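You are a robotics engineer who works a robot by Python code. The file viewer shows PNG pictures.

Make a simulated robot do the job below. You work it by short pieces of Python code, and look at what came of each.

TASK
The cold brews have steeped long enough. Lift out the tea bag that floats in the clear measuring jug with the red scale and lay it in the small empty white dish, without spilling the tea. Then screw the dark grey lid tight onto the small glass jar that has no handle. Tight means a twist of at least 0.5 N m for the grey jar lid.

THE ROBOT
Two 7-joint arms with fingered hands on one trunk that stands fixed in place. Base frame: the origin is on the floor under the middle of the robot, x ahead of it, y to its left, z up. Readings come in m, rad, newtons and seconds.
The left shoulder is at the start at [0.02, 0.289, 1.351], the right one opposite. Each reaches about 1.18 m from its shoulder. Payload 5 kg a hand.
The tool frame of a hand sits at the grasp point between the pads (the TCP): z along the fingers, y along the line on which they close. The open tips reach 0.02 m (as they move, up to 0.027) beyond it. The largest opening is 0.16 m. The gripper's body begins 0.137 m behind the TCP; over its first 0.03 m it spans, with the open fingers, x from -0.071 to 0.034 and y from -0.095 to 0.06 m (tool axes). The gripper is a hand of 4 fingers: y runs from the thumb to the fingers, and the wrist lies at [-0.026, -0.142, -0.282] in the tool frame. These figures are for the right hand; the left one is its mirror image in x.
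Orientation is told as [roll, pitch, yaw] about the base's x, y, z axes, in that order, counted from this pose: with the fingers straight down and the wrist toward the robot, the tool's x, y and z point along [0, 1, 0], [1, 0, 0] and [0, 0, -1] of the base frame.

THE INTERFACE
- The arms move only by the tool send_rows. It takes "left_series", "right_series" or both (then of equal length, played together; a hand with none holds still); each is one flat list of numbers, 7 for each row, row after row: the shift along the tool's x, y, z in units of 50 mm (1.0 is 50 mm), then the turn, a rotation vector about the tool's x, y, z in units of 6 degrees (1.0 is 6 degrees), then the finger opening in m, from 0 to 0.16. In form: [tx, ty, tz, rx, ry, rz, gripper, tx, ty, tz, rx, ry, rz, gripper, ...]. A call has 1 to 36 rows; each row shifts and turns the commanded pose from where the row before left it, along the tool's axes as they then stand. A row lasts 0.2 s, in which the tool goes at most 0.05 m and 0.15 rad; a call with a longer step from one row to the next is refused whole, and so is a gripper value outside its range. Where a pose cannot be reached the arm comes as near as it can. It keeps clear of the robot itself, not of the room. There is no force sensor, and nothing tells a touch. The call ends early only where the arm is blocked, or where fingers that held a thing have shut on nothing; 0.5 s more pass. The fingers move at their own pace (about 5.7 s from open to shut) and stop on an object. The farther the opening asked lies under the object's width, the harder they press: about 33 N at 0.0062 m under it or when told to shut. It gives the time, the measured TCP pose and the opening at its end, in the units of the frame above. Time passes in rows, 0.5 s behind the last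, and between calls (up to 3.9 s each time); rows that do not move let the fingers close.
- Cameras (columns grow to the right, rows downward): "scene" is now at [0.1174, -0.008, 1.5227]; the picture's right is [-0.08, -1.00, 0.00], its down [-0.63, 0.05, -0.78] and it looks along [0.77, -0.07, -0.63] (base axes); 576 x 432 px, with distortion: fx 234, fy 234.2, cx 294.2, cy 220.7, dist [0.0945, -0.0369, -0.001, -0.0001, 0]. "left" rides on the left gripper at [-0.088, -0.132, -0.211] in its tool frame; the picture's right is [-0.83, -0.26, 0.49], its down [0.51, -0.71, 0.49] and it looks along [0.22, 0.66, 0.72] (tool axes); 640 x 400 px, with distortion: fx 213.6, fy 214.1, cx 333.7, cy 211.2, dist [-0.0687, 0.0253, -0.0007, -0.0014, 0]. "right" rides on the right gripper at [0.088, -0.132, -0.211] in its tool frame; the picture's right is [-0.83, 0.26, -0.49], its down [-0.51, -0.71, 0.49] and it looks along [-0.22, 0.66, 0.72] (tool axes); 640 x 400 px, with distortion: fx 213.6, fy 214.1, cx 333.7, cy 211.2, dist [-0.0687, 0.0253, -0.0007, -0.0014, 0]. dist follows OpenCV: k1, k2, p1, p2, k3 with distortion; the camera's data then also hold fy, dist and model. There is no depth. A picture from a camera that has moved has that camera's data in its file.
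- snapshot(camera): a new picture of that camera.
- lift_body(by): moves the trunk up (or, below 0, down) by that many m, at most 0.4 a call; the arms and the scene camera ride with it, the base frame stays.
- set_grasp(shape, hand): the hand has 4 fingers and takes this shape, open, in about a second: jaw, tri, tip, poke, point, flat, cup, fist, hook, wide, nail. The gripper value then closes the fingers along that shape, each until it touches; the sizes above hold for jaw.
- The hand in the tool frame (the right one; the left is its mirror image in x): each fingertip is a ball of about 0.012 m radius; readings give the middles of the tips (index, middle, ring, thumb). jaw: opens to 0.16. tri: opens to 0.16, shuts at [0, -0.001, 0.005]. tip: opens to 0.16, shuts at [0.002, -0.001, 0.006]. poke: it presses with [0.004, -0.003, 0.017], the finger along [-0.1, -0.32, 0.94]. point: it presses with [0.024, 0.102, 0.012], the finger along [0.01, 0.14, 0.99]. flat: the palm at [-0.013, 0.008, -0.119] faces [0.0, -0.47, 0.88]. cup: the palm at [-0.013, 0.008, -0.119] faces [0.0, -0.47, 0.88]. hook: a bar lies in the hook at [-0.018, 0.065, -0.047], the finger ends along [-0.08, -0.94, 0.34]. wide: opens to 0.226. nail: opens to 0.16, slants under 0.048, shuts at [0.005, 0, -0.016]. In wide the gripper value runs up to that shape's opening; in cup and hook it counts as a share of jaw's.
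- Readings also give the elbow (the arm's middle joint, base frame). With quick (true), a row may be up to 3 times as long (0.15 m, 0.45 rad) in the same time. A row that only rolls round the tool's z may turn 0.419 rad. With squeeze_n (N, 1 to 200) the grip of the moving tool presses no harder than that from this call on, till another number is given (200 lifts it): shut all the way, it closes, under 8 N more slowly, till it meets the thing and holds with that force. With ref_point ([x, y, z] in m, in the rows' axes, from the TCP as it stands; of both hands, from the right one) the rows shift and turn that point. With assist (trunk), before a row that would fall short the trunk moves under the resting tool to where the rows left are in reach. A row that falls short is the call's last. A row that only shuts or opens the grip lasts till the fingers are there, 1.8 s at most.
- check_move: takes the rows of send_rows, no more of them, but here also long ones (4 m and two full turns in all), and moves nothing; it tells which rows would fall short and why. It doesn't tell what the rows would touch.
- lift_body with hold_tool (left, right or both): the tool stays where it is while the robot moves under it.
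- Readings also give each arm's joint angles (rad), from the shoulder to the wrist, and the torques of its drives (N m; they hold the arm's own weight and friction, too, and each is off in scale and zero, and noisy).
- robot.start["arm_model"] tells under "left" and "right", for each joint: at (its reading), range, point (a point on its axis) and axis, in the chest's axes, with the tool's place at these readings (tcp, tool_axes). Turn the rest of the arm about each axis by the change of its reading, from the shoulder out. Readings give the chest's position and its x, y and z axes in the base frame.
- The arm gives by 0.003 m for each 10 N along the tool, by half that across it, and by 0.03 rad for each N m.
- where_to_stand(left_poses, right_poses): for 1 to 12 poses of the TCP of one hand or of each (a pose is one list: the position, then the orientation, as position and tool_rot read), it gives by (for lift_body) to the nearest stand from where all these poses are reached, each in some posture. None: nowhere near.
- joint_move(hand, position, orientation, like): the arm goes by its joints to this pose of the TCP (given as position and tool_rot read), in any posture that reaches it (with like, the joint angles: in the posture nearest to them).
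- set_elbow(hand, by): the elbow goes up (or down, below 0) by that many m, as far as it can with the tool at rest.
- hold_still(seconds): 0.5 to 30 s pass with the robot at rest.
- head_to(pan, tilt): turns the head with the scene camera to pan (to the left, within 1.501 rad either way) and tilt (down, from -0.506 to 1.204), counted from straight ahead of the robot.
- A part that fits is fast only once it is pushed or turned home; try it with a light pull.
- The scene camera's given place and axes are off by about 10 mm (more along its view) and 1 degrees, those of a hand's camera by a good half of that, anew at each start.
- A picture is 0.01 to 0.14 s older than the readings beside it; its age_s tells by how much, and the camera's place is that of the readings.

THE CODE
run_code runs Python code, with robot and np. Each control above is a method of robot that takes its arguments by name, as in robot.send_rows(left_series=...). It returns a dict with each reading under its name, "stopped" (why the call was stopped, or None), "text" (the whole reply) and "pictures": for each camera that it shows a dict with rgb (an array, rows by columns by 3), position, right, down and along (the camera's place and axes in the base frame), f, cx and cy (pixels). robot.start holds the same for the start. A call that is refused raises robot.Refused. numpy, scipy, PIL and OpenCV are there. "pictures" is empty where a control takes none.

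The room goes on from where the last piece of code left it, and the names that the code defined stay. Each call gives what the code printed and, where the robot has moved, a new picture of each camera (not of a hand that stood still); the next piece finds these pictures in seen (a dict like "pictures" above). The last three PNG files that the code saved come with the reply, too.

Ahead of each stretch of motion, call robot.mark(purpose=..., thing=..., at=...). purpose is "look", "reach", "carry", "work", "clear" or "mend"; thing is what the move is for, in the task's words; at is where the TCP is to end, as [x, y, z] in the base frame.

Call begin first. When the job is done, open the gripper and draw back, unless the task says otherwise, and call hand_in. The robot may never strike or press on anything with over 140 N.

Request:
begin()

```text
The code runs in /workdir/runs/start0.
time: 0.0
left_position: [0.6373, 0.2709, 1.1625]
left_tool_rot: [0.0, 0.003, 0.001]
left_opening: 0.1597
left_shape: jaw
left_fingertips: [[-0.0111, 0.0911, 0.0053], [0.019, 0.0914, 0.0055], [0.0494, 0.0924, -0.0002], [0.0, -0.0933, 0.0032]]
left_joint angles: [2.786, 0.016, -0.01, 2.136, 0.026, 0.002, -0.047]
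left_joint torques: [32.57, -1.36, -1.37, -17.92, 0.11, 3.71, 0.27]
left_elbow: [0.2078, 0.2957, 1.7556]
right_position: [0.6727, -0.2492, 1.2036]
right_tool_rot: [0.001, 0.002, -0.001]
right_opening: 0.1593
right_shape: jaw
right_fingertips: [[0.011, 0.0906, 0.0051], [-0.0193, 0.0922, 0.006], [-0.0477, 0.0931, 0.0], [0.0005, -0.0926, 0.003]]
right_joint angles: [2.793, -0.035, 0.005, 2.011, 0.112, -0.129, -0.077]
right_joint torques: [36.79, 2.28, -0.31, -21.25, 0.15, 4.91, 0.02]
right_elbow: [0.2058, -0.2725, 1.7581]
trunk travel left (down, up): [-0.352, 0.338]
chest position: [0.0092, 0.0011, 1.3489]
chest axes: [[1.0, 0.0, -0.0066], [0.0, 1.0, -0.0002], [0.0066, 0.0002, 1.0]]
head pan, tilt: [-0.084, 0.677]
at 0 s; pictures: scene, right, left
```

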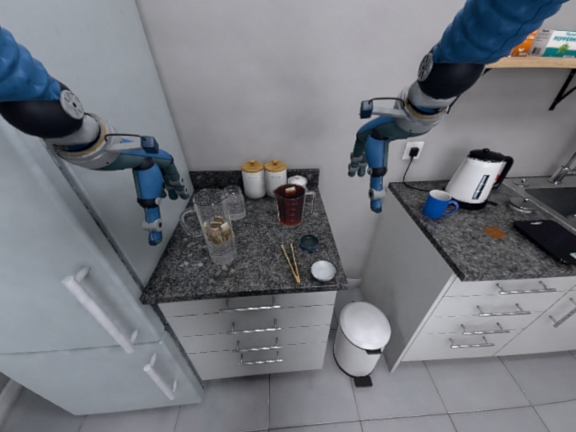

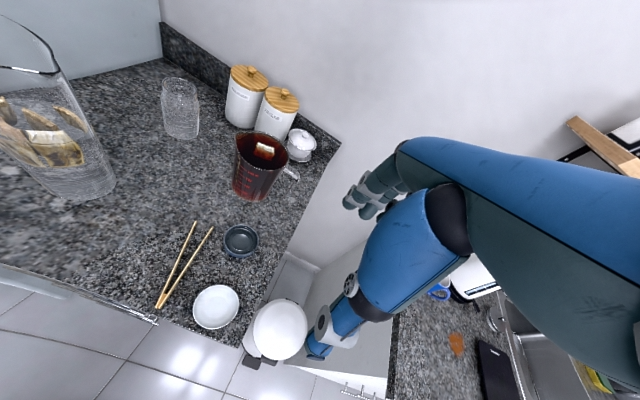

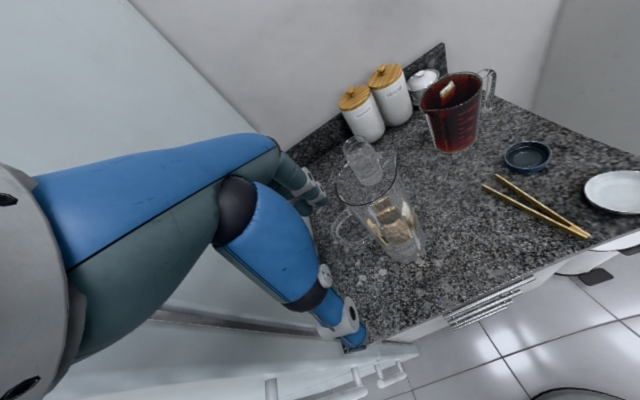

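```python
import cv2, json
from PIL import Image
S=robot.start
print(S.keys())
for k,v in S['pictures'].items():
    print(k,{a:b for a,b in v.items() if a!='rgb'})
print(S['arm_model'])
def crop(p,x0,y0,x1,y1,s,name):
    im=Image.fromarray(np.asarray(p['rgb']).astype(np.uint8)).crop((x0,y0,x1,y1)).resize((int((x1-x0)*s),int((y1-y0)*s)),Image.BICUBIC)
    im.save(name)
P0=S['pictures']
crop(P0['scene'],160,140,360,310,6,'a.png')
crop(P0['right'],130,50,350,350,4,'b.png')
crop(P0['left'],320,40,640,280,4,'c.png')
```

```text
dict_keys(['stopped', 'text', 'time', 'left_position', 'left_tool_rot', 'left_opening', 'left_shape', 'left_fingertips', 'left_joint angles', 'left_joint torques', 'left_elbow', 'right_position', 'right_tool_rot', 'right_opening', 'right_shape', 'right_fingertips', 'right_joint angles', 'right_joint torques', 'right_elbow', 'trunk travel left (down, up)', 'chest position', 'chest axes', 'head pan, tilt', 'pictures', 'arm_model'])
scene {'position': array([ 0.1174, -0.008 ,  1.5227]), 'right': array([-8.440e-02, -9.964e-01,  7.000e-04]), 'down': array([-0.6289,  0.0527, -0.7757]), 'along': array([ 0.7729, -0.066 , -0.6311]), 'f': 234.0, 'cx': 294.2, 'cy': 220.7, 'fy': 234.2, 'dist': array([ 0.0945, -0.0369, -0.001 , -0.0001,  0.    ]), 'model': 'radial', 'age_s': 0.034}
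right {'position': array([ 0.5421, -0.1623,  1.4131]), 'right': array([ 0.2597, -0.8333,  0.488 ]), 'down': array([-0.7089, -0.5077, -0.4897]), 'along': array([ 0.6558, -0.2188, -0.7225]), 'f': 213.6, 'cx': 333.7, 'cy': 211.2, 'fy': 214.1, 'dist': array([-0.0687,  0.0253, -0.0007, -0.0014,  0.    ]), 'model': 'radial', 'age_s': 0.018}
left {'position': array([0.5055, 0.1827, 1.3745]), 'right': array([-0.2601, -0.835 , -0.4848]), 'down': array([-0.7093,  0.5059, -0.4909]), 'along': array([ 0.6551,  0.2162, -0.7239]), 'f': 213.6, 'cx': 333.7, 'cy': 211.2, 'fy': 214.1, 'dist': array([-0.0687,  0.0253, -0.0007, -0.0014,  0.    ]), 'model': 'radial', 'age_s': 0.047}
{'left': {'at': [2.7852, 0.01641, -0.0103, 2.13611, 0.02705, 0.00209, -0.04625], 'range': [[-1.15192, 2.96706], [-0.40143, 2.56563], [-2.56563, 2.56563], [0.03491, 2.51327], [-2.86234, 2.86234], [-2.00713, 2.00713], [-3.00197, 3.00197]], 'point': [[0.011, 0.208, 0.001], [0.011, 0.2888, 0.0011], [0.057, 0.291, 0.1271], [0.1968, 0.2964, 0.4093], [0.3048, 0.2971, 0.3257], [0.4759, 0.2971, 0.1032], [0.5096, 0.2971, 0.0597]], 'axis': [[0.0, -1.0, -0.0002], [-0.9395, -0.0001, 0.3426], [-0.3426, -0.0162, -0.9393], [-0.0152, 0.9998, -0.0117], [-0.6097, 0.0, 0.7926], [0.0366, -0.9989, 0.0281], [-0.6114, -0.0001, 0.7913]], 'slides': [False, False, False, False, False, False, False], 'tcp': [0.6218, 0.2707, -0.177], 'tool_axes': [[0.0, 1.0, 0.0002], [0.9999, 0.0, 0.0121], [0.0121, 0.0002, -0.9999]]}, 'right': {'at': [2.79183, -0.03508, 0.00541, 2.01114, 0.111, -0.12985, -0.07749], 'range': [[-1.15192, 2.96706], [-0.40143, 2.56563], [-2.56563, 2.56563], [0.03491, 2.51327], [-2.86234, 2.86234], [-2.00713, 2.00713], [-3.00197, 3.00197]], 'point': [[0.0111, -0.2085, 0.001], [0.0111, -0.2893, 0.001], [0.0562, -0.2846, 0.1272], [0.1941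, -0.2735, 0.4102], [0.3121, -0.2737, 0.3414], [0.5109, -0.2765, 0.1433], [0.5446, -0.2765, 0.0998]], 'axis': [[0.0, -1.0, -0.0002], [0.9417, 0.0001, -0.3365], [0.3363, 0.0349, 0.9411], [-0.0168, 0.9994, -0.031], [0.7084, -0.01, -0.7057], [-0.0614, -0.997, -0.0475], [0.6114, 0.0001, -0.7913]], 'slides': [False, False, False, False, False, False, False], 'tcp': [0.6568, -0.25, -0.1369], 'tool_axes': [[0.0001, 1.0, 0.0002], [0.9999, -0.0001, 0.0121], [0.0121, 0.0002, -0.9999]]}}
at 0 s; pictures: a.png, b.png, c.png
```

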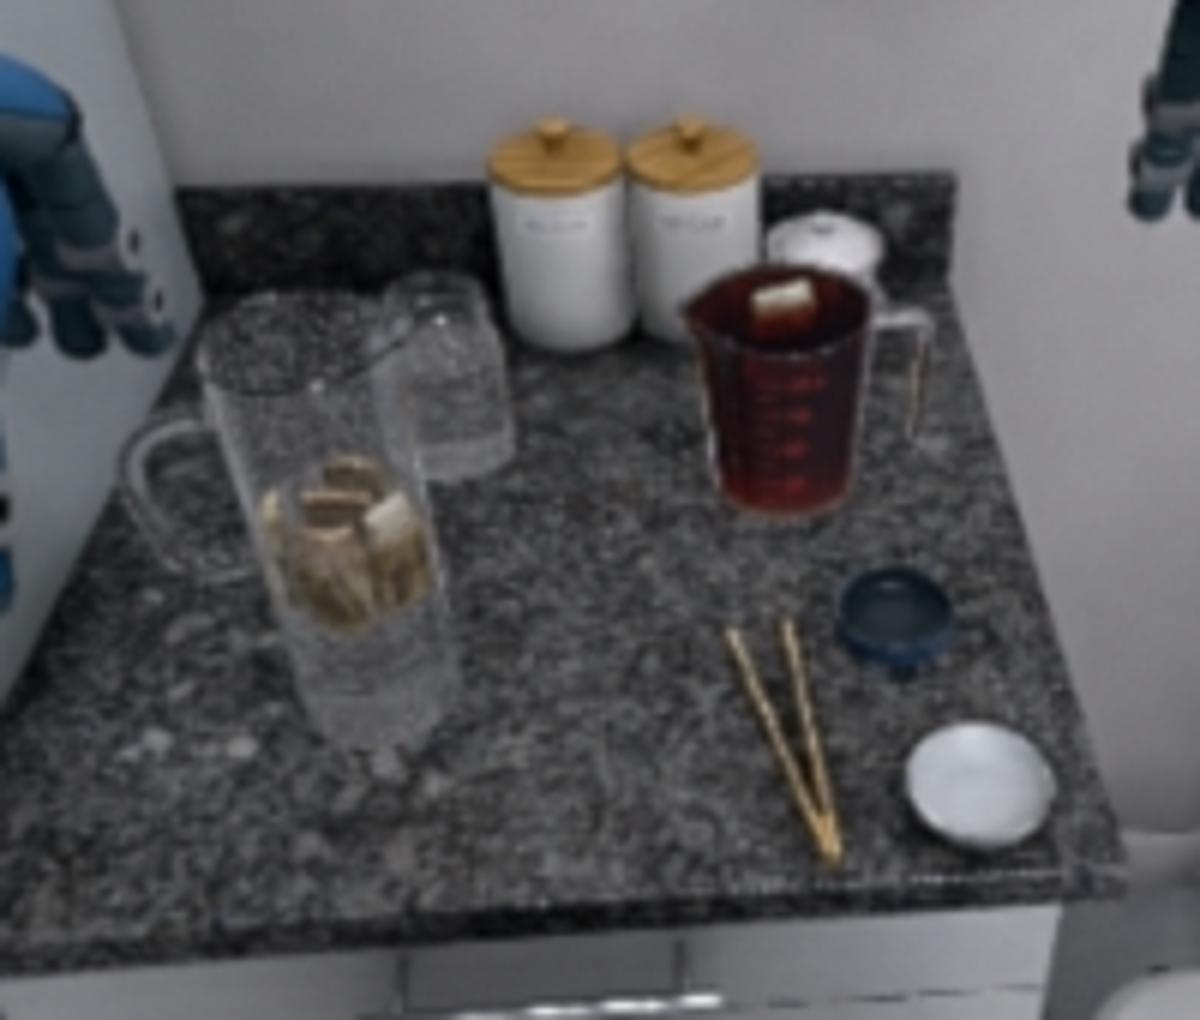

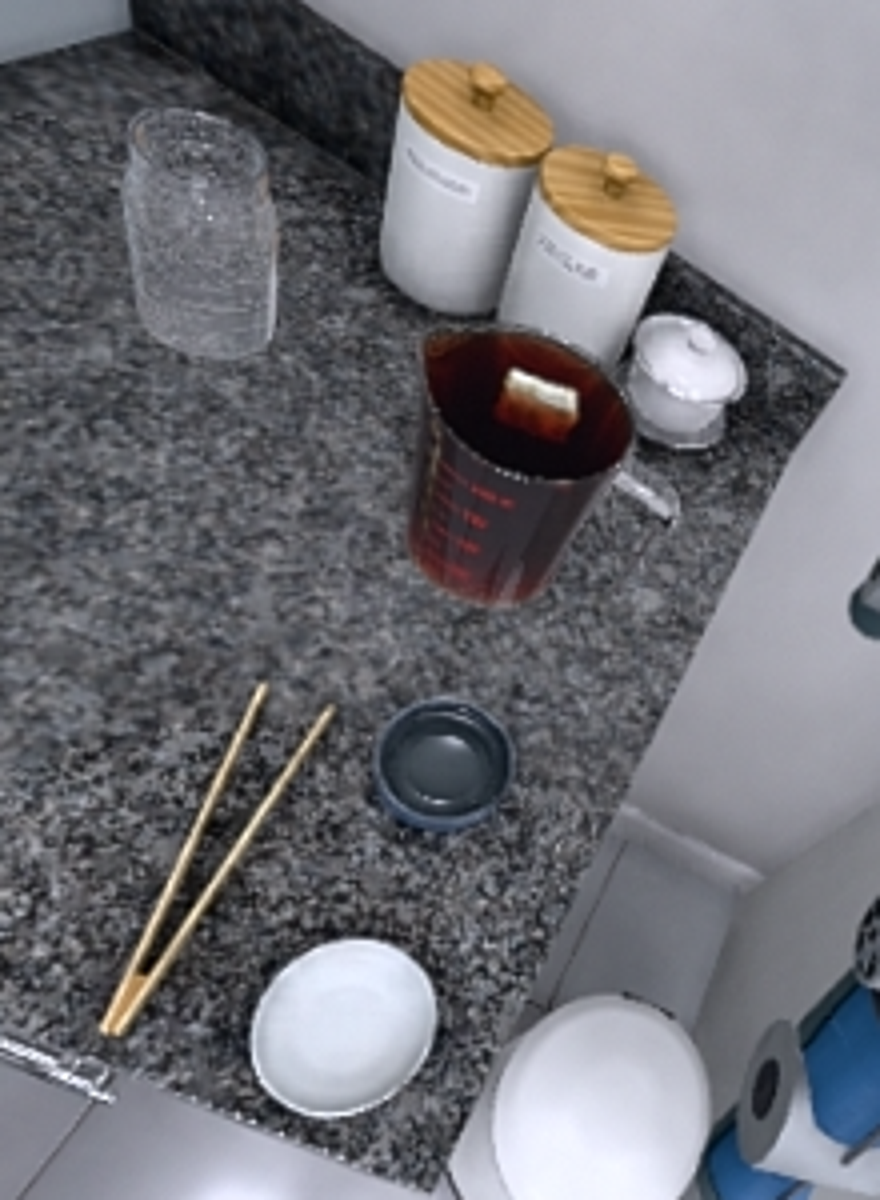

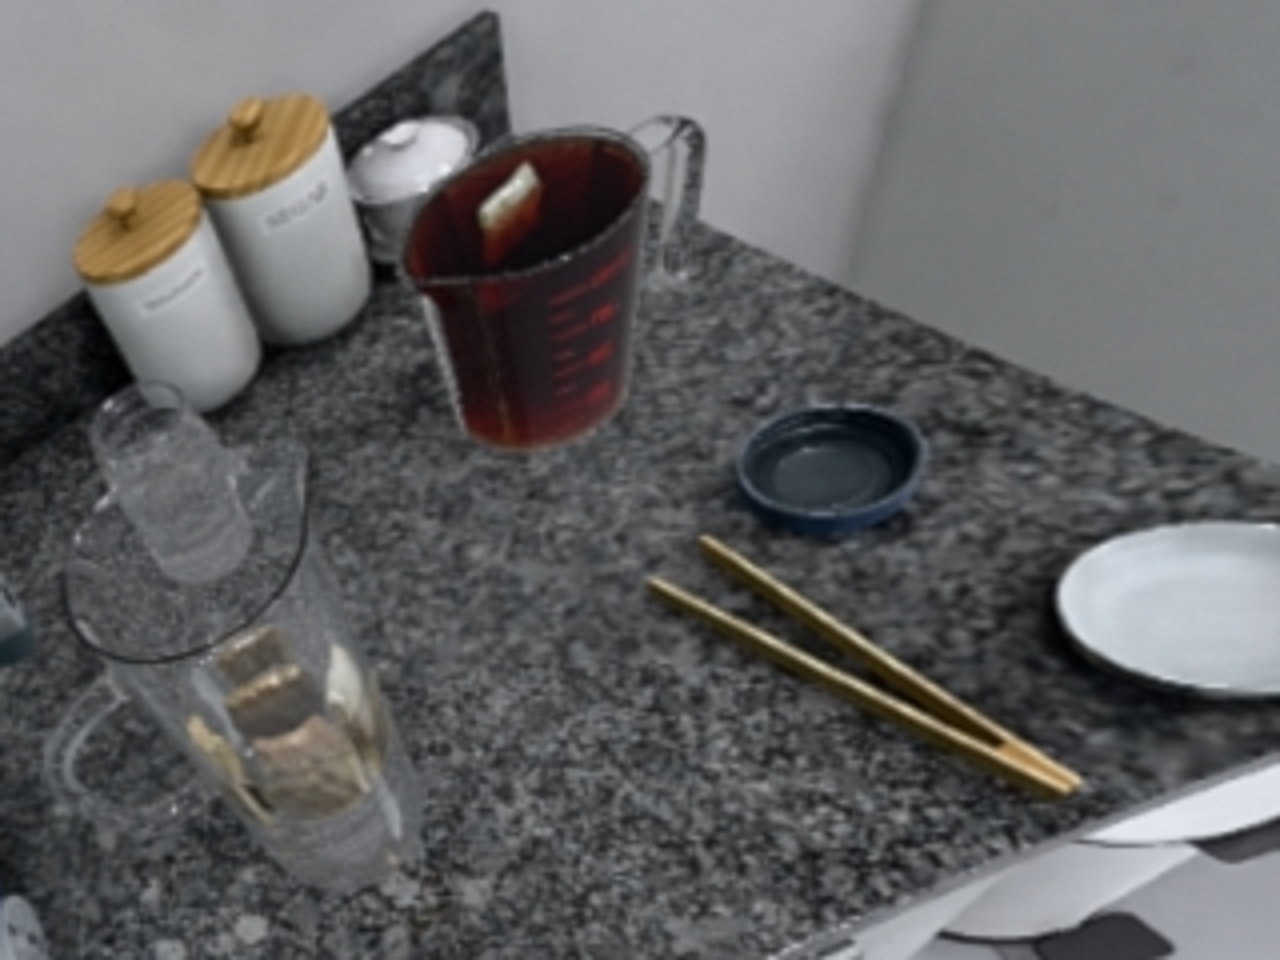

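```python
def K(p): return np.array([[p['f'],0,p['cx']],[0,p.get('fy',p['f']),p['cy']],[0,0,1.]])
def Rc(p): return np.array([p['right'],p['down'],p['along']]).T
def ray(p,uv):
    n=cv2.undistortPointsIter(np.array([[uv]],float),K(p),np.array(p['dist']),None,None,(3,100,1e-9))[0,0]
    d=Rc(p)@np.array([n[0],n[1],1.]); return np.array(p['position']),d/np.linalg.norm(d)
def proj(p,X):
    X=np.atleast_2d(X).astype(float)
    c=(X-p['position'])@Rc(p)
    return cv2.projectPoints(c,np.zeros(3),np.zeros(3),K(p),np.array(p['dist']))[0][:,0]
def tri(obs):
    A=np.zeros((3,3));b=np.zeros(3)
    for p,uv in obs:
        o,d=ray(p,uv);M=np.eye(3)-np.outer(d,d);A+=M;b+=M@o
    X=np.linalg.solve(A,b)
    return X,[np.round(proj(p,X)[0]-uv,1) for p,uv in obs]
def onz(p,uv,z):
    o,d=ray(p,uv);return o+d*(z-o[2])/d[2]
np.set_printoptions(precision=4,suppress=True,linewidth=160)
sc,rc,lc=P0['scene'],P0['right'],P0['left']
fs=lambda x,y:(160+x/6-.5,140+y/6-.5)
fr=lambda x,y:(130+x/4-.5,50+y/4-.5)
fl=lambda x,y:(320+x/4-.5,40+y/4-.5)
pts={'tipL':((732,632),(263,686),(651,582)),'tipR':((787,621),(331,709),(704,540)),'hinge':((832,860),(114,1030),(1072,790)),
'knob1':((553,128),(487,78),(122,200)),'knob2':((690,127),(622,165),(246,112)),'lid':((896,607),(445,757),(830,460)),
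'bagL':((753,295),(511,372),(480,212)),'bagR':((808,283),(577,394),(528,164)),'back corner':((955,174),(846,374),(496,12))}
for k,(a,b,c) in pts.items():
    print(k,tri([(sc,fs(*a)),(rc,fr(*b)),(lc,fl(*c))]),tri([(rc,fr(*b)),(lc,fl(*c))]))
print(tri([(sc,fs(980,783)),(rc,fr(344,1027))]))
crop(rc,210,212,270,272,16,'a.png');crop(lc,495,130,560,185,16,'b.png');crop(rc,225,120,305,210,12,'c.png')
```

```text
tipL (array([ 0.7559, -0.0173,  0.9016]), [array([ 0.8, -3. ]), array([0.9, 1.2]), array([-0.7,  5.2])]) (array([ 0.7529, -0.0185,  0.92  ]), [array([ 0.6, -1.3]), array([1.1, 1. ])])
tipR (array([ 0.7629, -0.0535,  0.9013]), [array([ 1., -3.]), array([0.5, 1. ]), array([-0.9,  5.3])]) (array([ 0.76  , -0.0543,  0.9191]), [array([ 0.6, -1.2]), array([1., 1.])])
hinge (array([ 0.5797, -0.0668,  0.8999]), [array([ 2. , -3.1]), array([0.2, 0.7]), array([-2.6,  6.6])]) (array([ 0.5816, -0.0686,  0.9167]), [array([ 0.8, -1.4]), array([1.8, 1.2])])
knob1 (array([1.1288, 0.0981, 1.0777]), [array([-0.3, -4.1]), array([-0.6,  2.4]), array([1.8, 3.9])]) (array([1.128 , 0.0974, 1.0879]), [array([ 0.2, -0.9]), array([0.5, 0.7])])
knob2 (array([ 1.1338, -0.0047,  1.0756]), [array([-0.1, -4.6]), array([-1.3,  3.1]), array([1.3, 4.2])]) (array([ 1.1334, -0.0051,  1.087 ]), [array([ 0.1, -0.3]), array([0.2, 0.2])])
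lid (array([ 0.7645, -0.1235,  0.9085]), [array([ 1.1, -3.4]), array([0.1, 1.8]), array([-1.9,  5.6])]) (array([ 0.7613, -0.1223,  0.9279]), [array([ 0.3, -0.6]), array([0.6, 0.5])])
bagL (array([ 0.925 , -0.0426,  1.0487]), [array([ 0.6, -4. ]), array([-0.6,  2.1]), array([0.2, 5.7])]) (array([ 0.9216, -0.0434,  1.0616]), [array([ 0.4, -1. ]), array([0.7, 0.8])])
bagR (array([ 0.9364, -0.0794,  1.0501]), [array([ 0.4, -4.2]), array([-0.7,  2.5]), array([0. , 5.6])]) (array([ 0.9328, -0.0793,  1.0633]), [array([ 0.3, -0.7]), array([0.5, 0.6])])
back corner (array([ 1.1973, -0.2255,  0.9972]), [array([ 0.5, -4.3]), array([-1.7,  2.7]), array([0.1, 4.1])]) (array([ 1.1946, -0.2245,  1.0109]), [array([-0.1,  0.2]), array([-0.1, -0.2])])
(array([ 0.6217, -0.1508,  0.8874]), [array([0.5, 0.1]), array([-0.6, -0.6])])
at 0 s; pictures: a.png, b.png, c.png
```

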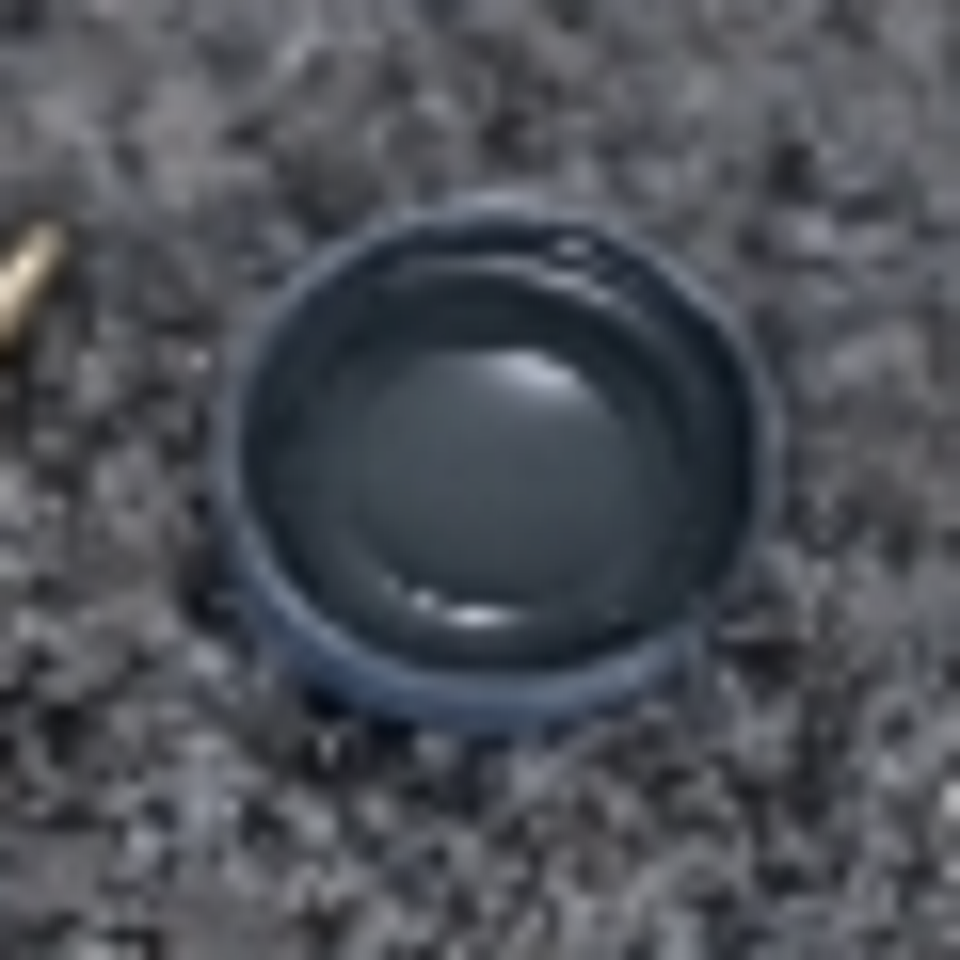

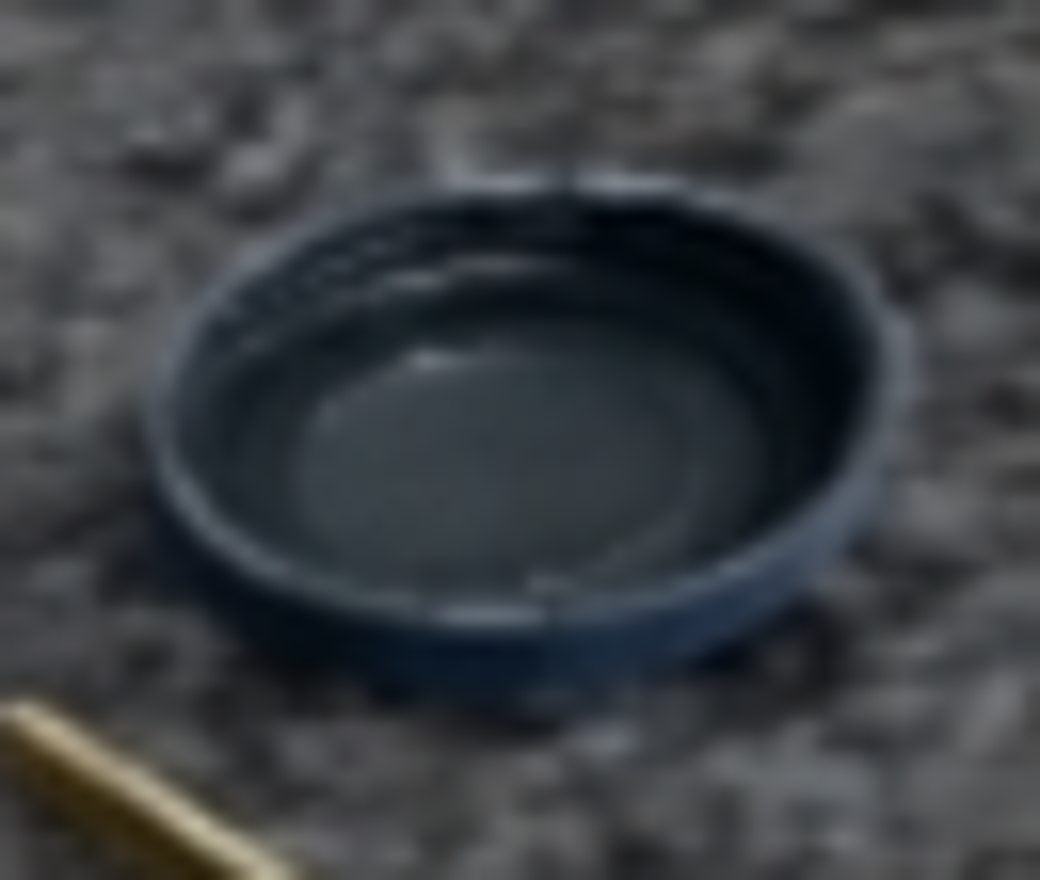

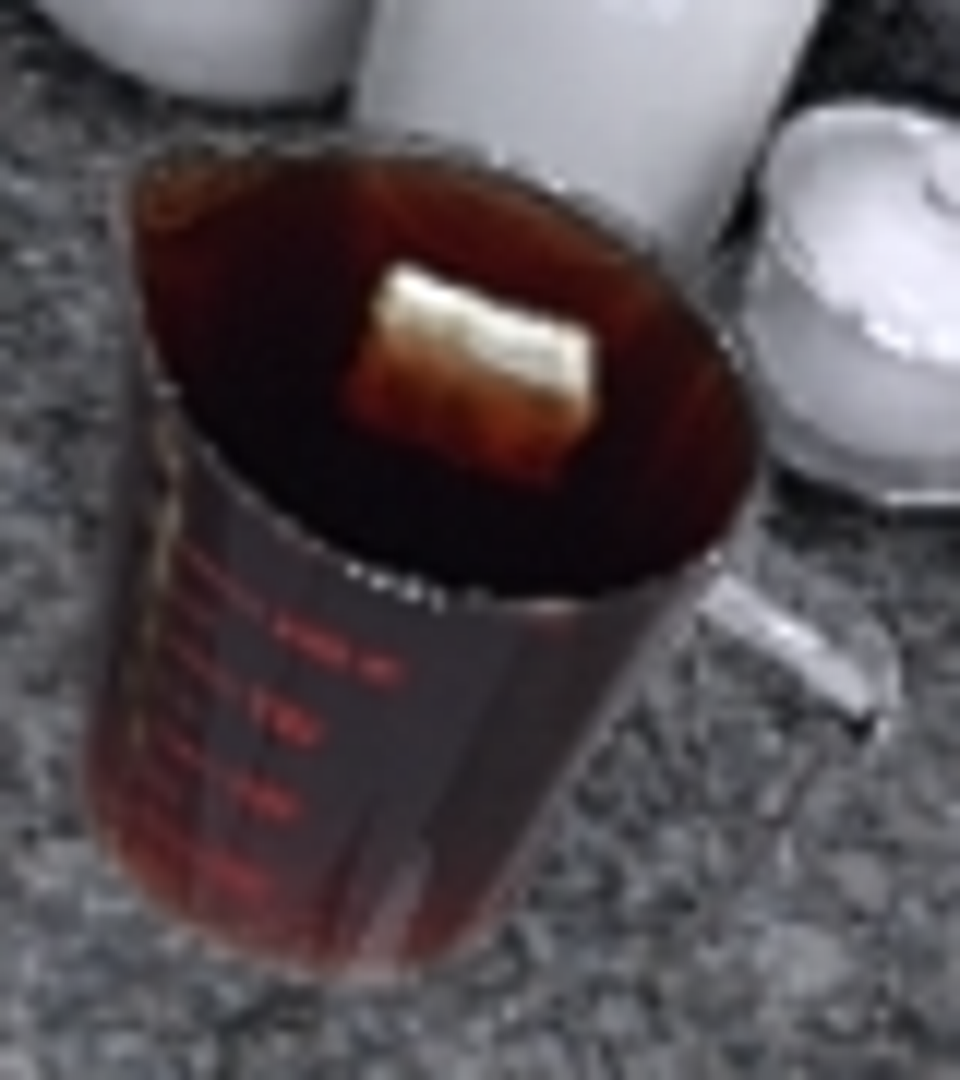

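```python
def cropg(p,x0,y0,x1,y1,s,name,g=0.7,pts=None,lines=None):
    a=(np.asarray(p['rgb'])/255.)**g*255
    im=np.array(Image.fromarray(a.astype(np.uint8)).crop((x0,y0,x1,y1)).resize((int((x1-x0)*s),int((y1-y0)*s)),Image.LANCZOS))
    T=lambda X:((proj(p,X)+.5-[x0,y0])*s)
    if pts is not None:
        for q in T(pts): cv2.circle(im,(int(q[0]),int(q[1])),2,(0,255,0),-1)
    if lines is not None:
        for L in lines: cv2.polylines(im,[T(L).astype(np.int32)],False,(255,255,0),1)
    Image.fromarray(im).save(name)
cropg(rc,0,0,360,360,3.5,'a.png');cropg(lc,280,20,640,360,3.5,'b.png');cropg(rc,145,65,215,150,12,'c.png')
```

```text
at 0 s; pictures: a.png, b.png, c.png
```

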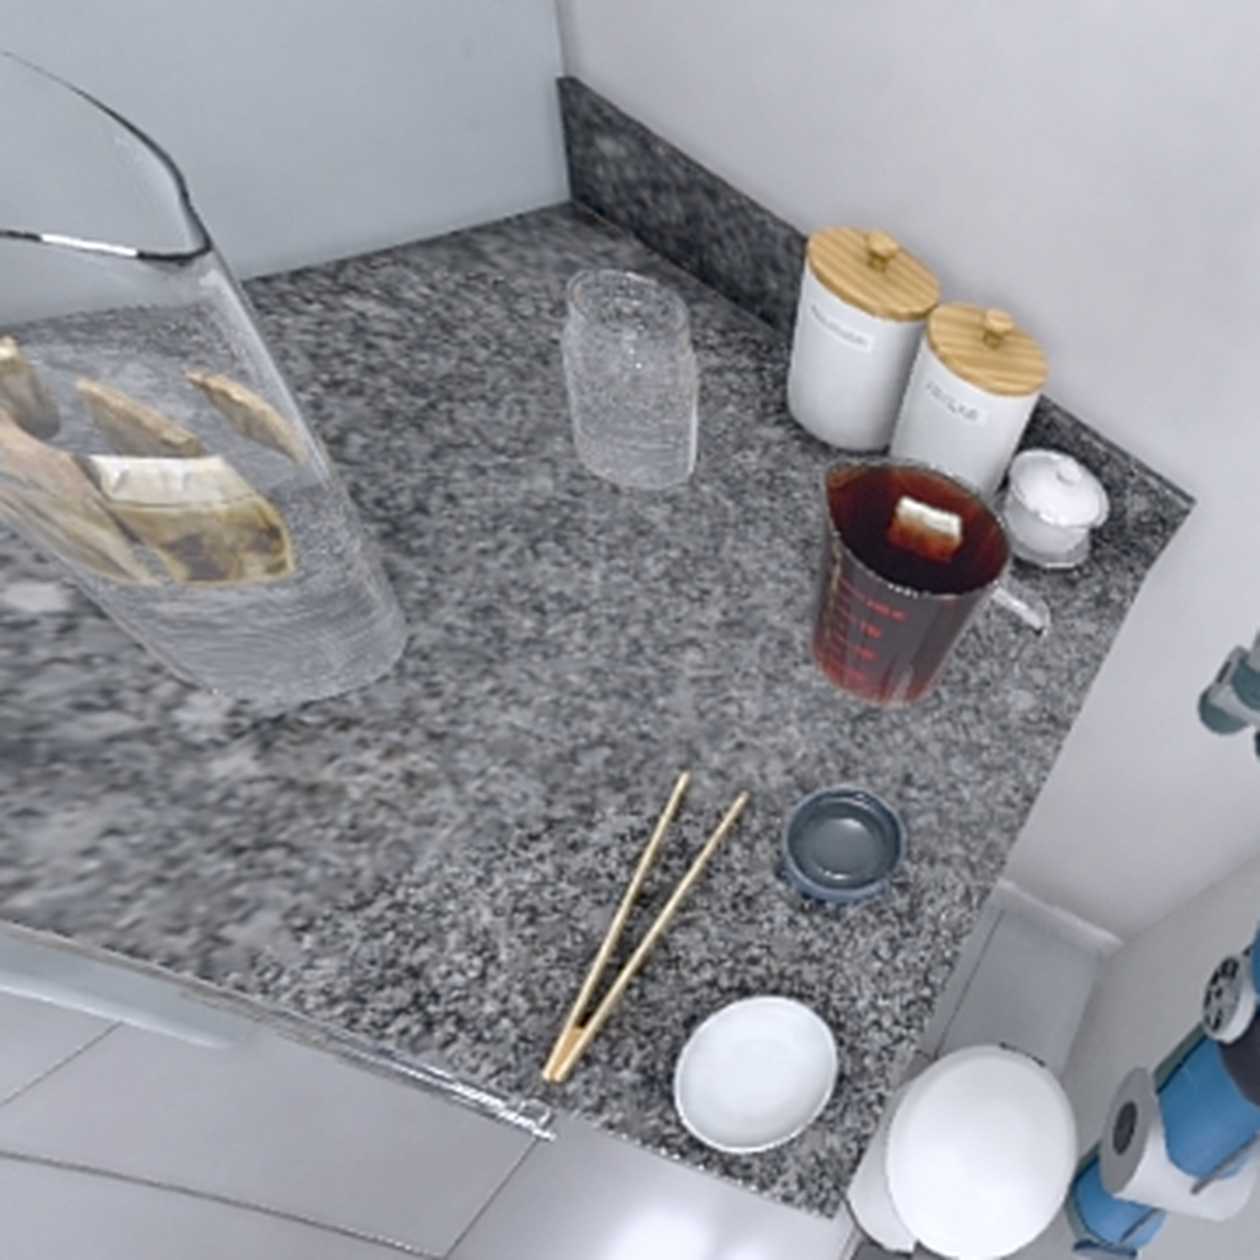

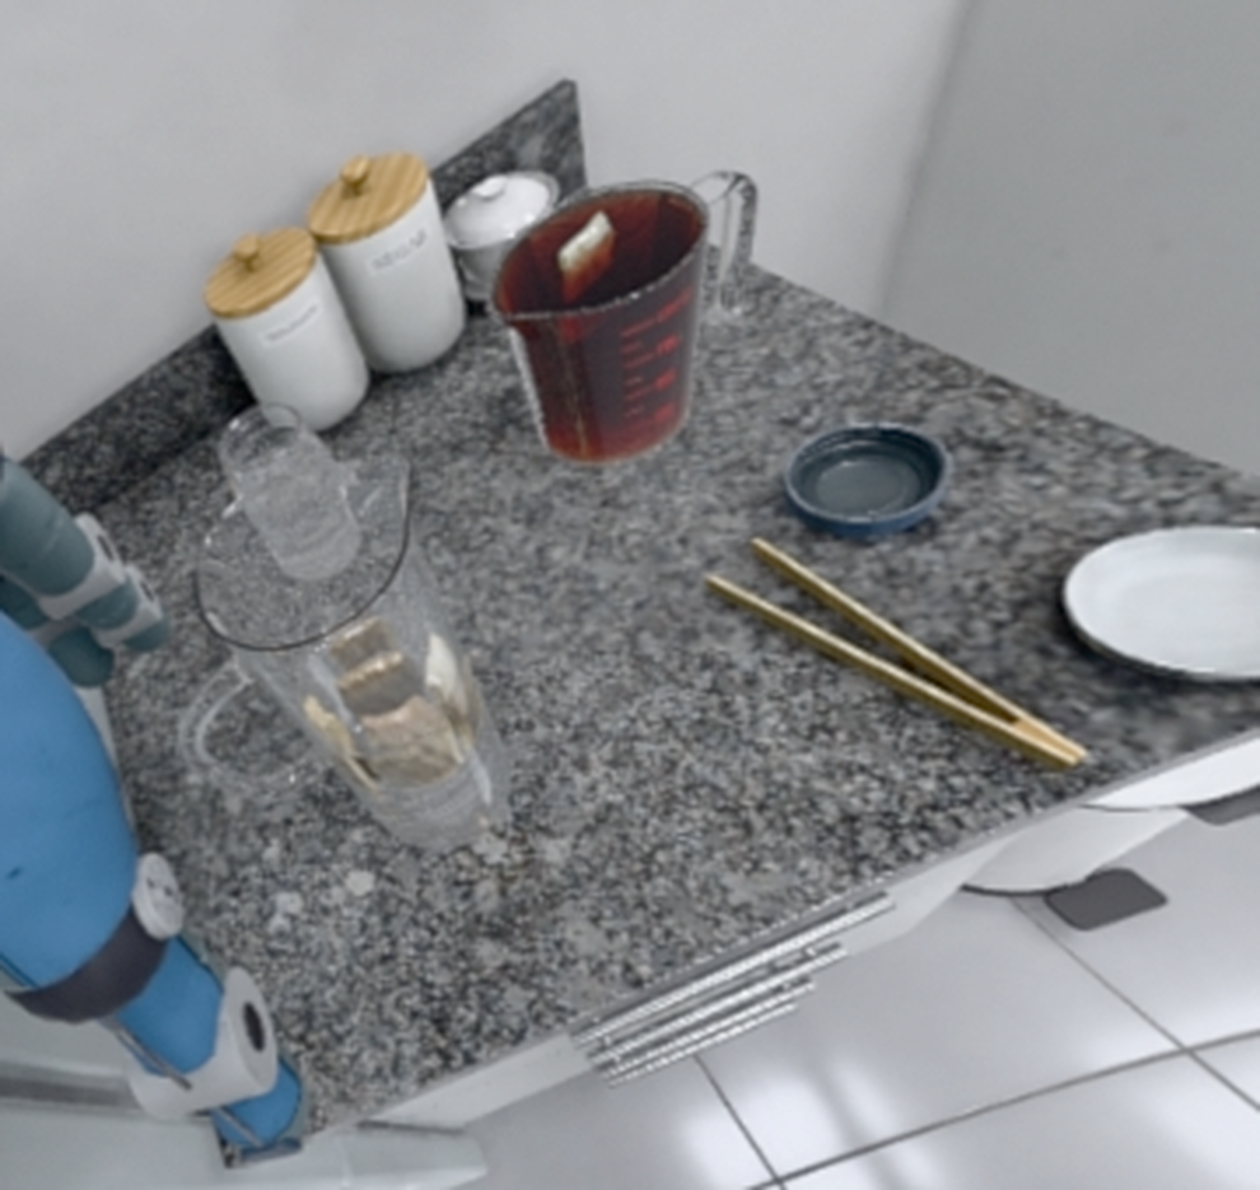

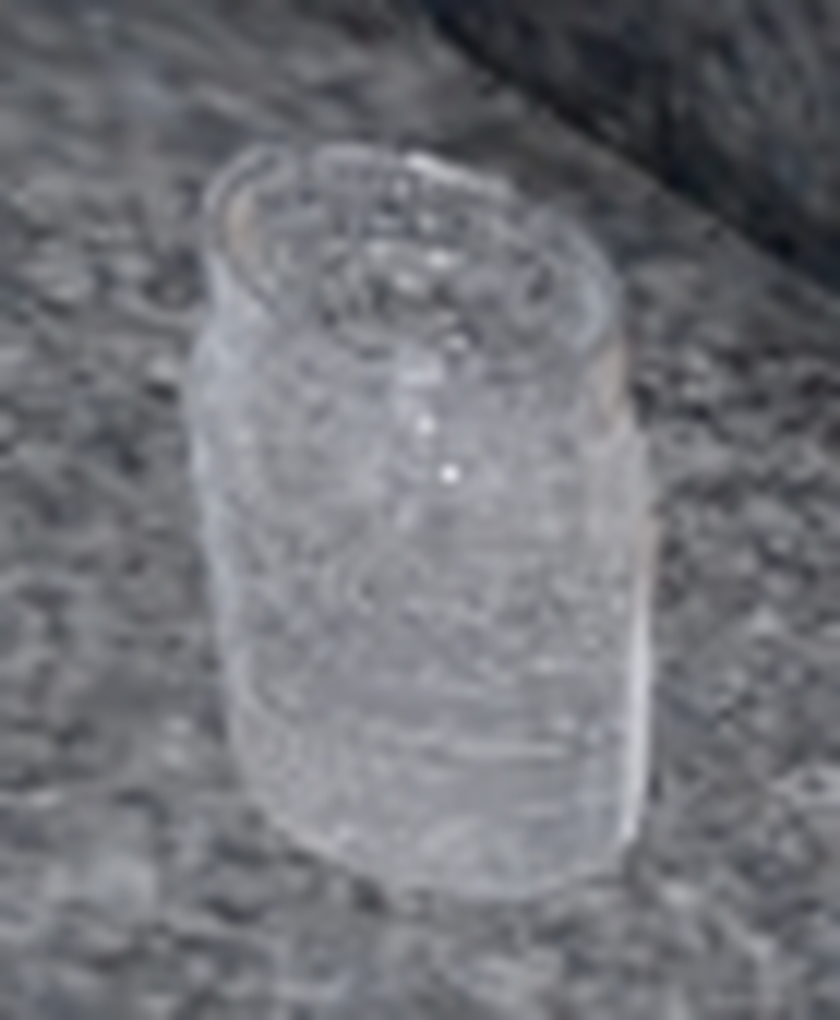

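```python
from scipy.spatial.transform import Rotation as Rot
from scipy.optimize import least_squares
def ortho(p,z,x0=0.5,x1=1.25,y0=-0.3,y1=0.5,res=0.002):
    xs=np.arange(x1,x0,-res);ys=np.arange(y1,y0,-res)
    Y,X=np.meshgrid(ys,xs)
    W=np.c_[X.ravel(),Y.ravel(),np.full(X.size,z)]
    uv=proj(p,W).reshape(*X.shape,2).astype(np.float32)
    c=((W-p['position'])@Rc(p)).reshape(*X.shape,3)
    bad=(c[...,2]<0.02)|(np.hypot(c[...,0],c[...,1])>2.1*c[...,2]); uv[bad]=-10
    return cv2.remap(np.asarray(p['rgb']).astype(np.uint8),uv[...,0],uv[...,1],cv2.INTER_CUBIC),xs,ys
ims=[ortho(p,0.908)[0] for p in (sc,rc,lc)]
Image.fromarray(np.hstack(ims)).resize((1800,562)).save('a.png')
R0=np.array([[0,1,0],[1,0,0],[0,0,-1.]]).T
def Rt(rpy): return Rot.from_euler('xyz',rpy).as_matrix()@R0
def rpy_of(R): return Rot.from_matrix(R@R0.T).as_euler('xyz')
tips=lambda r,h:np.array(r[h+'_position'])+np.array(r[h+'_fingertips'])@Rt(r[h+'_tool_rot']).T
allt=np.vstack([tips(S,'left'),tips(S,'right')])
cropg(sc,120,130,420,270,5,'b.png',pts=allt)
cropg(rc,280,150,440,380,5,'c.png',pts=allt[4:])
```

```text
at 0 s; pictures: a.png, b.png, c.png
```

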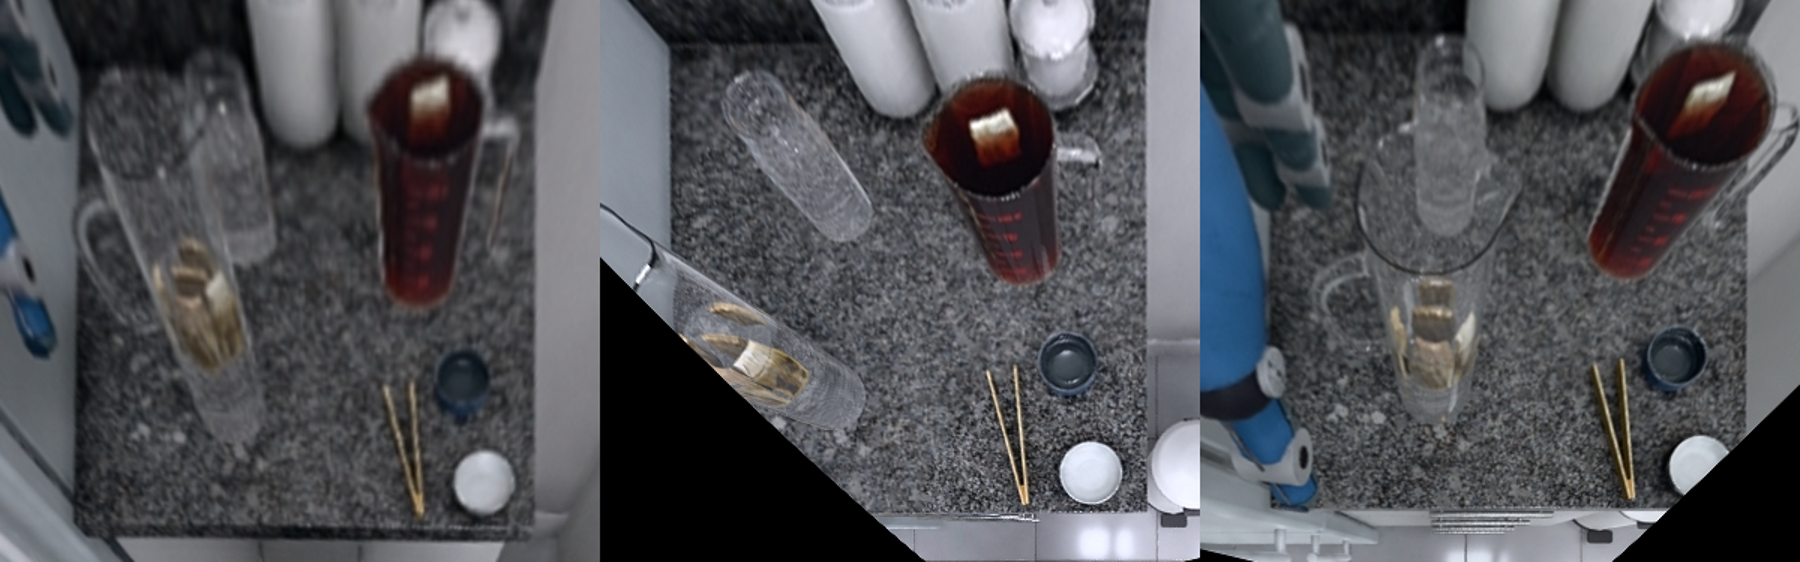

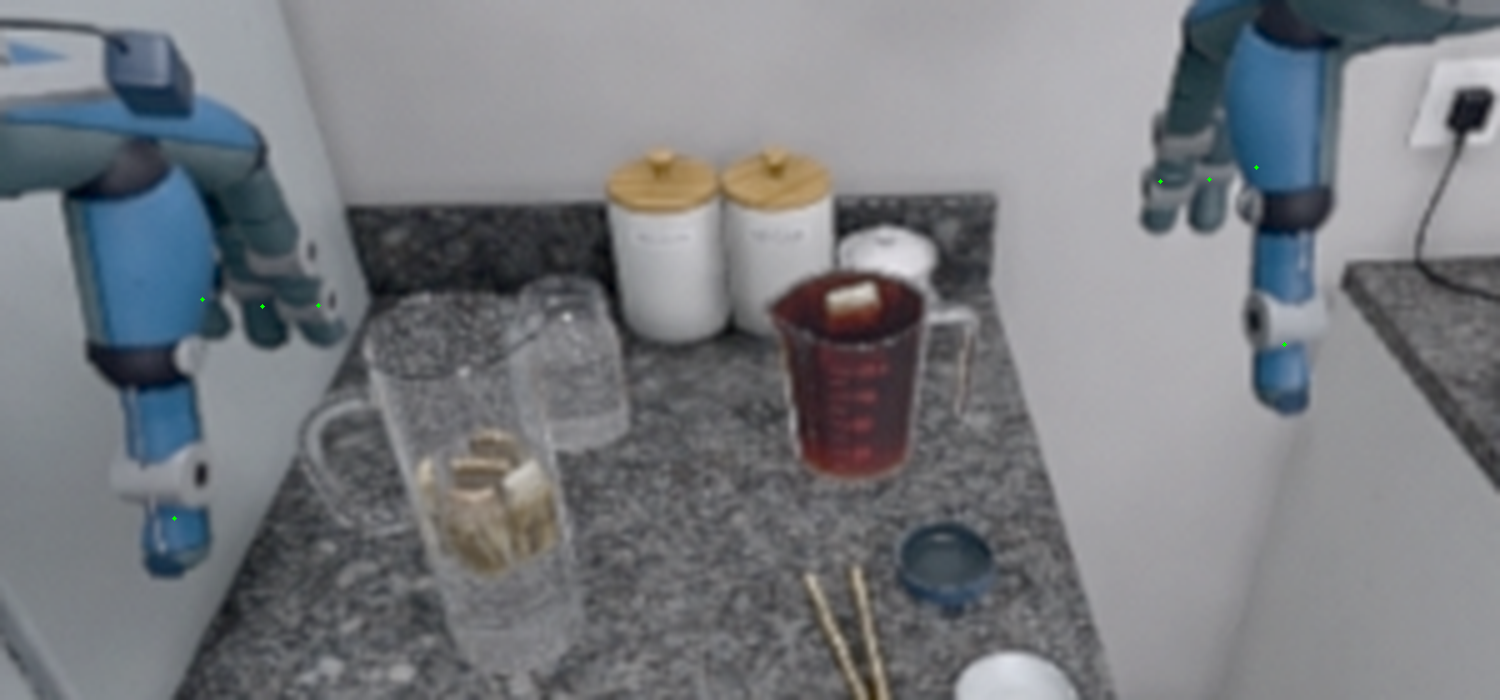

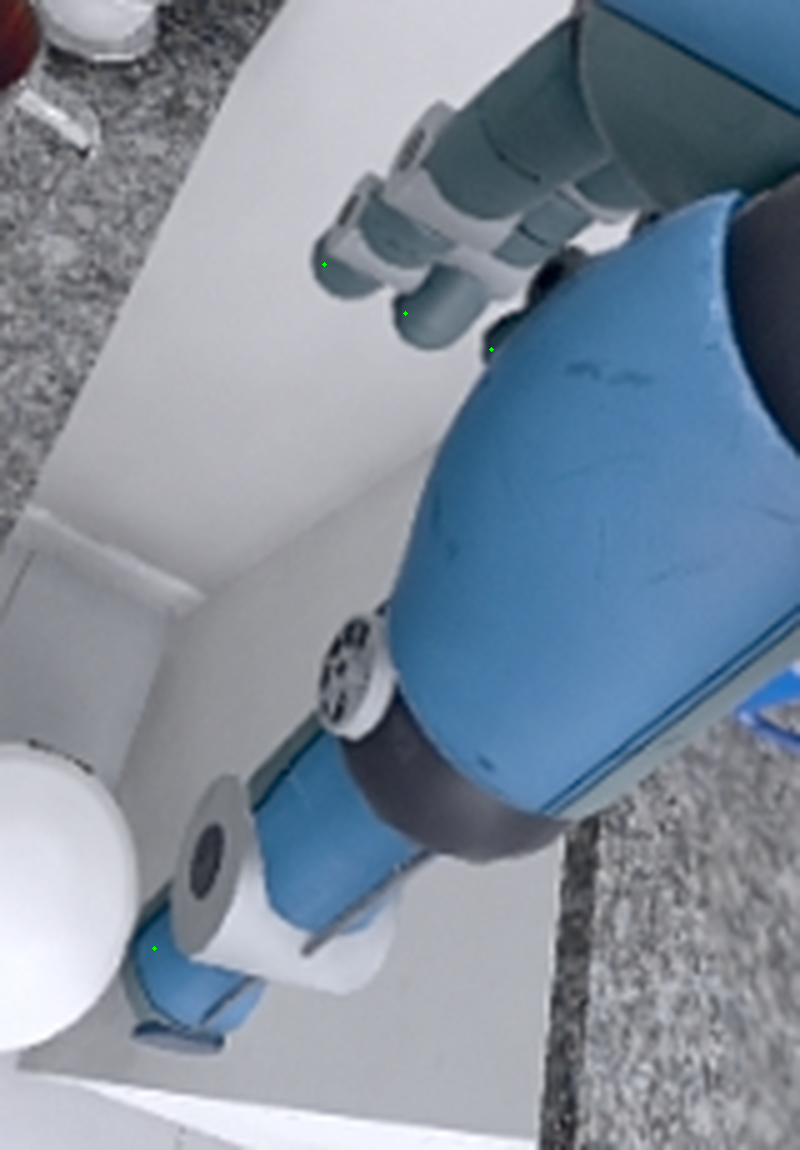

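```python
CAL={'scene':np.zeros(6),'right':np.zeros(6),'left':np.zeros(6)}; ZT=0.908
def cor(p,c):
    R=Rc(p);U,_,Vt=np.linalg.svd(R);R=U@Vt
    q=dict(p);q['position']=np.array(p['position'])+R@c[:3];R2=R@Rot.from_rotvec(c[3:]).as_matrix()
    q['right'],q['down'],q['along']=R2.T;return q
VIEWS=[('scene',sc),('right',rc),('left',lc)]
VC={}
def V(i): 
    i=i%len(VIEWS); return cor(VIEWS[i][1],CAL[VIEWS[i][0]]+VC.get(i,0))
def gray(im,s): 
    g=cv2.cvtColor(im,cv2.COLOR_RGB2GRAY).astype(np.float32); return cv2.GaussianBlur(g,(0,0),s)-cv2.GaussianBlur(g,(0,0),6)
def match(i,j,sr=22,hw=14,thr=0.55,s=1.2):
    a,b=V(i),V(j);A,xs,ys=ortho(a,ZT);B,_,_=ortho(b,ZT);gA,gB=gray(A,s),gray(B,s);out=[]
    for r in range(sr+hw,len(xs)-sr-hw,12):
        for c in range(sr+hw,len(ys)-sr-hw,12):
            if not(0.59<xs[r]<1.16 and -0.2<ys[c]<0.38):continue
            pa=A[r-hw:r+hw+1,c-hw:c+hw+1].astype(int)
            if (pa.sum(2)==0).any() or (pa.max(2)-pa.min(2)).max()>45 or (pa.min(2)>190).mean()>.03:continue
            t=gA[r-hw:r+hw+1,c-hw:c+hw+1]
            m=cv2.matchTemplate(gB[r-hw-sr:r+hw+sr+1,c-hw-sr:c+hw+sr+1],t,cv2.TM_CCOEFF_NORMED)
            k=np.unravel_index(m.argmax(),m.shape)
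            if m[k]<thr or min(k)==0 or max(k)==2*sr:continue
            m2=m.copy();m2[max(0,k[0]-3):k[0]+4,max(0,k[1]-3):k[1]+4]=0
            if m2.max()>m[k]-.12:continue
            f=lambda u,v,w:.5*(u-w)/(u-2*v+w)
            dr=k[0]-sr+f(m[k[0]-1,k[1]],m[k],m[k[0]+1,k[1]]);dc=k[1]-sr+f(m[k[0],k[1]-1],m[k],m[k[0],k[1]+1])
            out.append((proj(a,[xs[r],ys[c],ZT])[0],proj(b,[xs[r]-dr*.002,ys[c]-dc*.002,ZT])[0]))
    return np.array(out)
def norm_pts(p,uv):
    n=cv2.undistortPointsIter(np.array(uv,float).reshape(-1,1,2),K(p),np.array(p['dist']),None,None,(3,100,1e-9))[:,0]
    return np.c_[n,np.ones(len(n))]
M={}
for i,j in((1,2),(1,0),(2,0)):
    M[i,j]=match(i,j);print(i,j,len(M[i,j]))
FREE=[[(0,fs(*a)),(1,fr(*b)),(2,fl(*c))] for k,(a,b,c) in pts.items()]
g=lambda x,y:(120+x/5-.5,130+y/5-.5); h=lambda x,y:(280+x/5-.5,150+y/5-.5)
KNOWN=[(0,allt[0],g(322,326),1.5),(0,allt[1],g(266,327),1.5),(0,allt[3],g(172,545),2),(0,allt[4],g(1158,215),1.5),(0,allt[5],g(1207,214),1.5),(0,allt[7],g(1281,385),2),
(1,allt[4],h(345,265),2),(1,allt[5],h(427,315),2),(1,allt[7],h(180,975),3)]
def BA(verbose=True):
    global ZT
    names=['scene','right','left'];n=len(VIEWS)
    NP={k:(norm_pts(VIEWS[k[0]][1],m[:,0]),norm_pts(VIEWS[k[1]][1],m[:,1])) for k,m in M.items() if len(m)}
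    def res(x,split=False):
        C={nm:x[6*i:6*i+6] for i,nm in enumerate(names)};z=x[18];vc=x[19:].reshape(n,6)
        W=[cor(p,C[nm]+vc[i]) for i,(nm,p) in enumerate(VIEWS)];r=[];r2=[]
        for (i,j),(na,nb) in NP.items():
            d=na@Rc(W[i]).T;X=W[i]['position']+d*((z-W[i]['position'][2])/d[:,2])[:,None]
            c=(X-W[j]['position'])@Rc(W[j]);e=(c[:,:2]/c[:,2:]-nb[:,:2])*214/0.4
            q=np.linalg.norm(e,axis=1,keepdims=True)+1e-9
            r.append((e*np.sqrt(2*np.log1p(q*q/2))/q).ravel())
        for ob in FREE:
            X,_=tri([(W[i],uv) for i,uv in ob]);r2+=[(proj(W[i],X)[0]-uv)/0.8 for i,uv in ob]
        r3=[(proj(W[i],X)[0]-uv)/s for i,X,uv,s in KNOWN]
        pr=[C['scene']/[.008,.008,.015,.014,.014,.014],C['right']/([.004]*3+[.008]*3),C['left']/([.004]*3+[.008]*3),(vc/([.0006]*3+[.002]*3)).ravel()]
        if split:return r,r2,r3,pr
        return np.concatenate(r+r2+r3+pr)
    x0=np.r_[np.concatenate([CAL[k] for k in names]),ZT,np.concatenate([VC.get(i,np.zeros(6)) for i in range(n)])]
    o=least_squares(res,x0,x_scale=.005,max_nfev=60)
    for i,k in enumerate(names):CAL[k]=o.x[6*i:6*i+6]
    ZT=o.x[18]
    for i in range(n):VC[i]=o.x[19+6*i:25+6*i]
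    if verbose:
        r,r2,r3,pr=res(o.x,True);sd=np.sqrt(np.diag(np.linalg.inv(o.jac.T@o.jac)))
        print(CAL,'ZT',ZT,sd[18],[round(float(np.median(np.abs(a))),2) for a in r],np.round(np.concatenate(r3),1),'vc max',np.abs(pr[3]).max())
BA()
for i,j in((1,2),(1,0),(2,0)):
    M[i,j]=match(i,j,sr=6,thr=.5);print(i,j,len(M[i,j]))
BA()
for k,ob in zip(pts,FREE):print(k,tri([(V(i),uv) for i,uv in ob]))
```

```text
1 2 161
1 0 190
2 0 178
{'scene': array([ 0.004 , -0.0108, -0.0051,  0.0097, -0.0029, -0.0108]), 'right': array([-0.0038, -0.0006,  0.0051, -0.0016, -0.005 ,  0.0028]), 'left': array([ 0.0008,  0.0032,  0.0011, -0.0066,  0.0024,  0.0005])} ZT 0.9082408824038201 0.0043152086745147054 [0.14, 0.14, 0.14] [-0.   0.7  0.1  0.7  0.3  0.1 -0.1  0.2 -0.2  0.1 -0.4 -0.1 -0.  -0.1 -0.  -0.1  0.  -0.6] vc max 0.20470537460182342
1 2 162
1 0 183
2 0 210
{'scene': array([ 0.003 , -0.0104, -0.0046,  0.0102, -0.0016, -0.0114]), 'right': array([-0.0039, -0.001 ,  0.0046, -0.0023, -0.0043,  0.002 ]), 'left': array([ 0.001 ,  0.0037,  0.0013, -0.0061,  0.0032, -0.0003])} ZT 0.9086403220883108 0.004303764188268562 [0.13, 0.1, 0.09] [-0.1  0.6  0.   0.6  0.3 -0.  -0.   0.2 -0.2  0.1 -0.3 -0.1 -0.1 -0.1 -0.1 -0.   0.  -0.6] vc max 0.18906942779108327
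tipL (array([ 0.7494, -0.0162,  0.9183]), [array([-0.2, -0. ]), array([0.3, 0.1]), array([0.2, 0. ])])
tipR (array([ 0.7561, -0.0514,  0.9183]), [array([-0.1,  0.1]), array([ 0.1, -0.1]), array([ 0.2, -0.1])])
hinge (array([ 0.579 , -0.065 ,  0.9155]), [array([ 0.2, -0.3]), array([-0.3,  0.5]), array([-0.9,  0.2])])
knob1 (array([1.1261, 0.0995, 1.0818]), [array([-0. ,  0.1]), array([ 0.1, -0.2]), array([0.1, 0. ])])
knob2 (array([ 1.1303, -0.0026,  1.0804]), [array([ 0. , -0.3]), array([-0.2,  0.5]), array([-0.2, -0.1])])
lid (array([ 0.7577, -0.1194,  0.9258]), [array([-0.3, -0.1]), array([0.1, 0.7]), array([-0.3, -0.2])])
bagL (array([ 0.918 , -0.0406,  1.0581]), [array([0.2, 0.1]), array([-0.1, -0.3]), array([-0. ,  0.1])])
bagR (array([ 0.9291, -0.0766,  1.0596]), [array([-0.1,  0. ]), array([0. , 0.1]), array([-0. , -0.1])])
back corner (array([ 1.1875, -0.2197,  1.0066]), [array([0., 0.]), array([-0.3,  0.6]), array([-0.4, -0.7])])
at 0 s; pictures: none, as the robot has not moved
```

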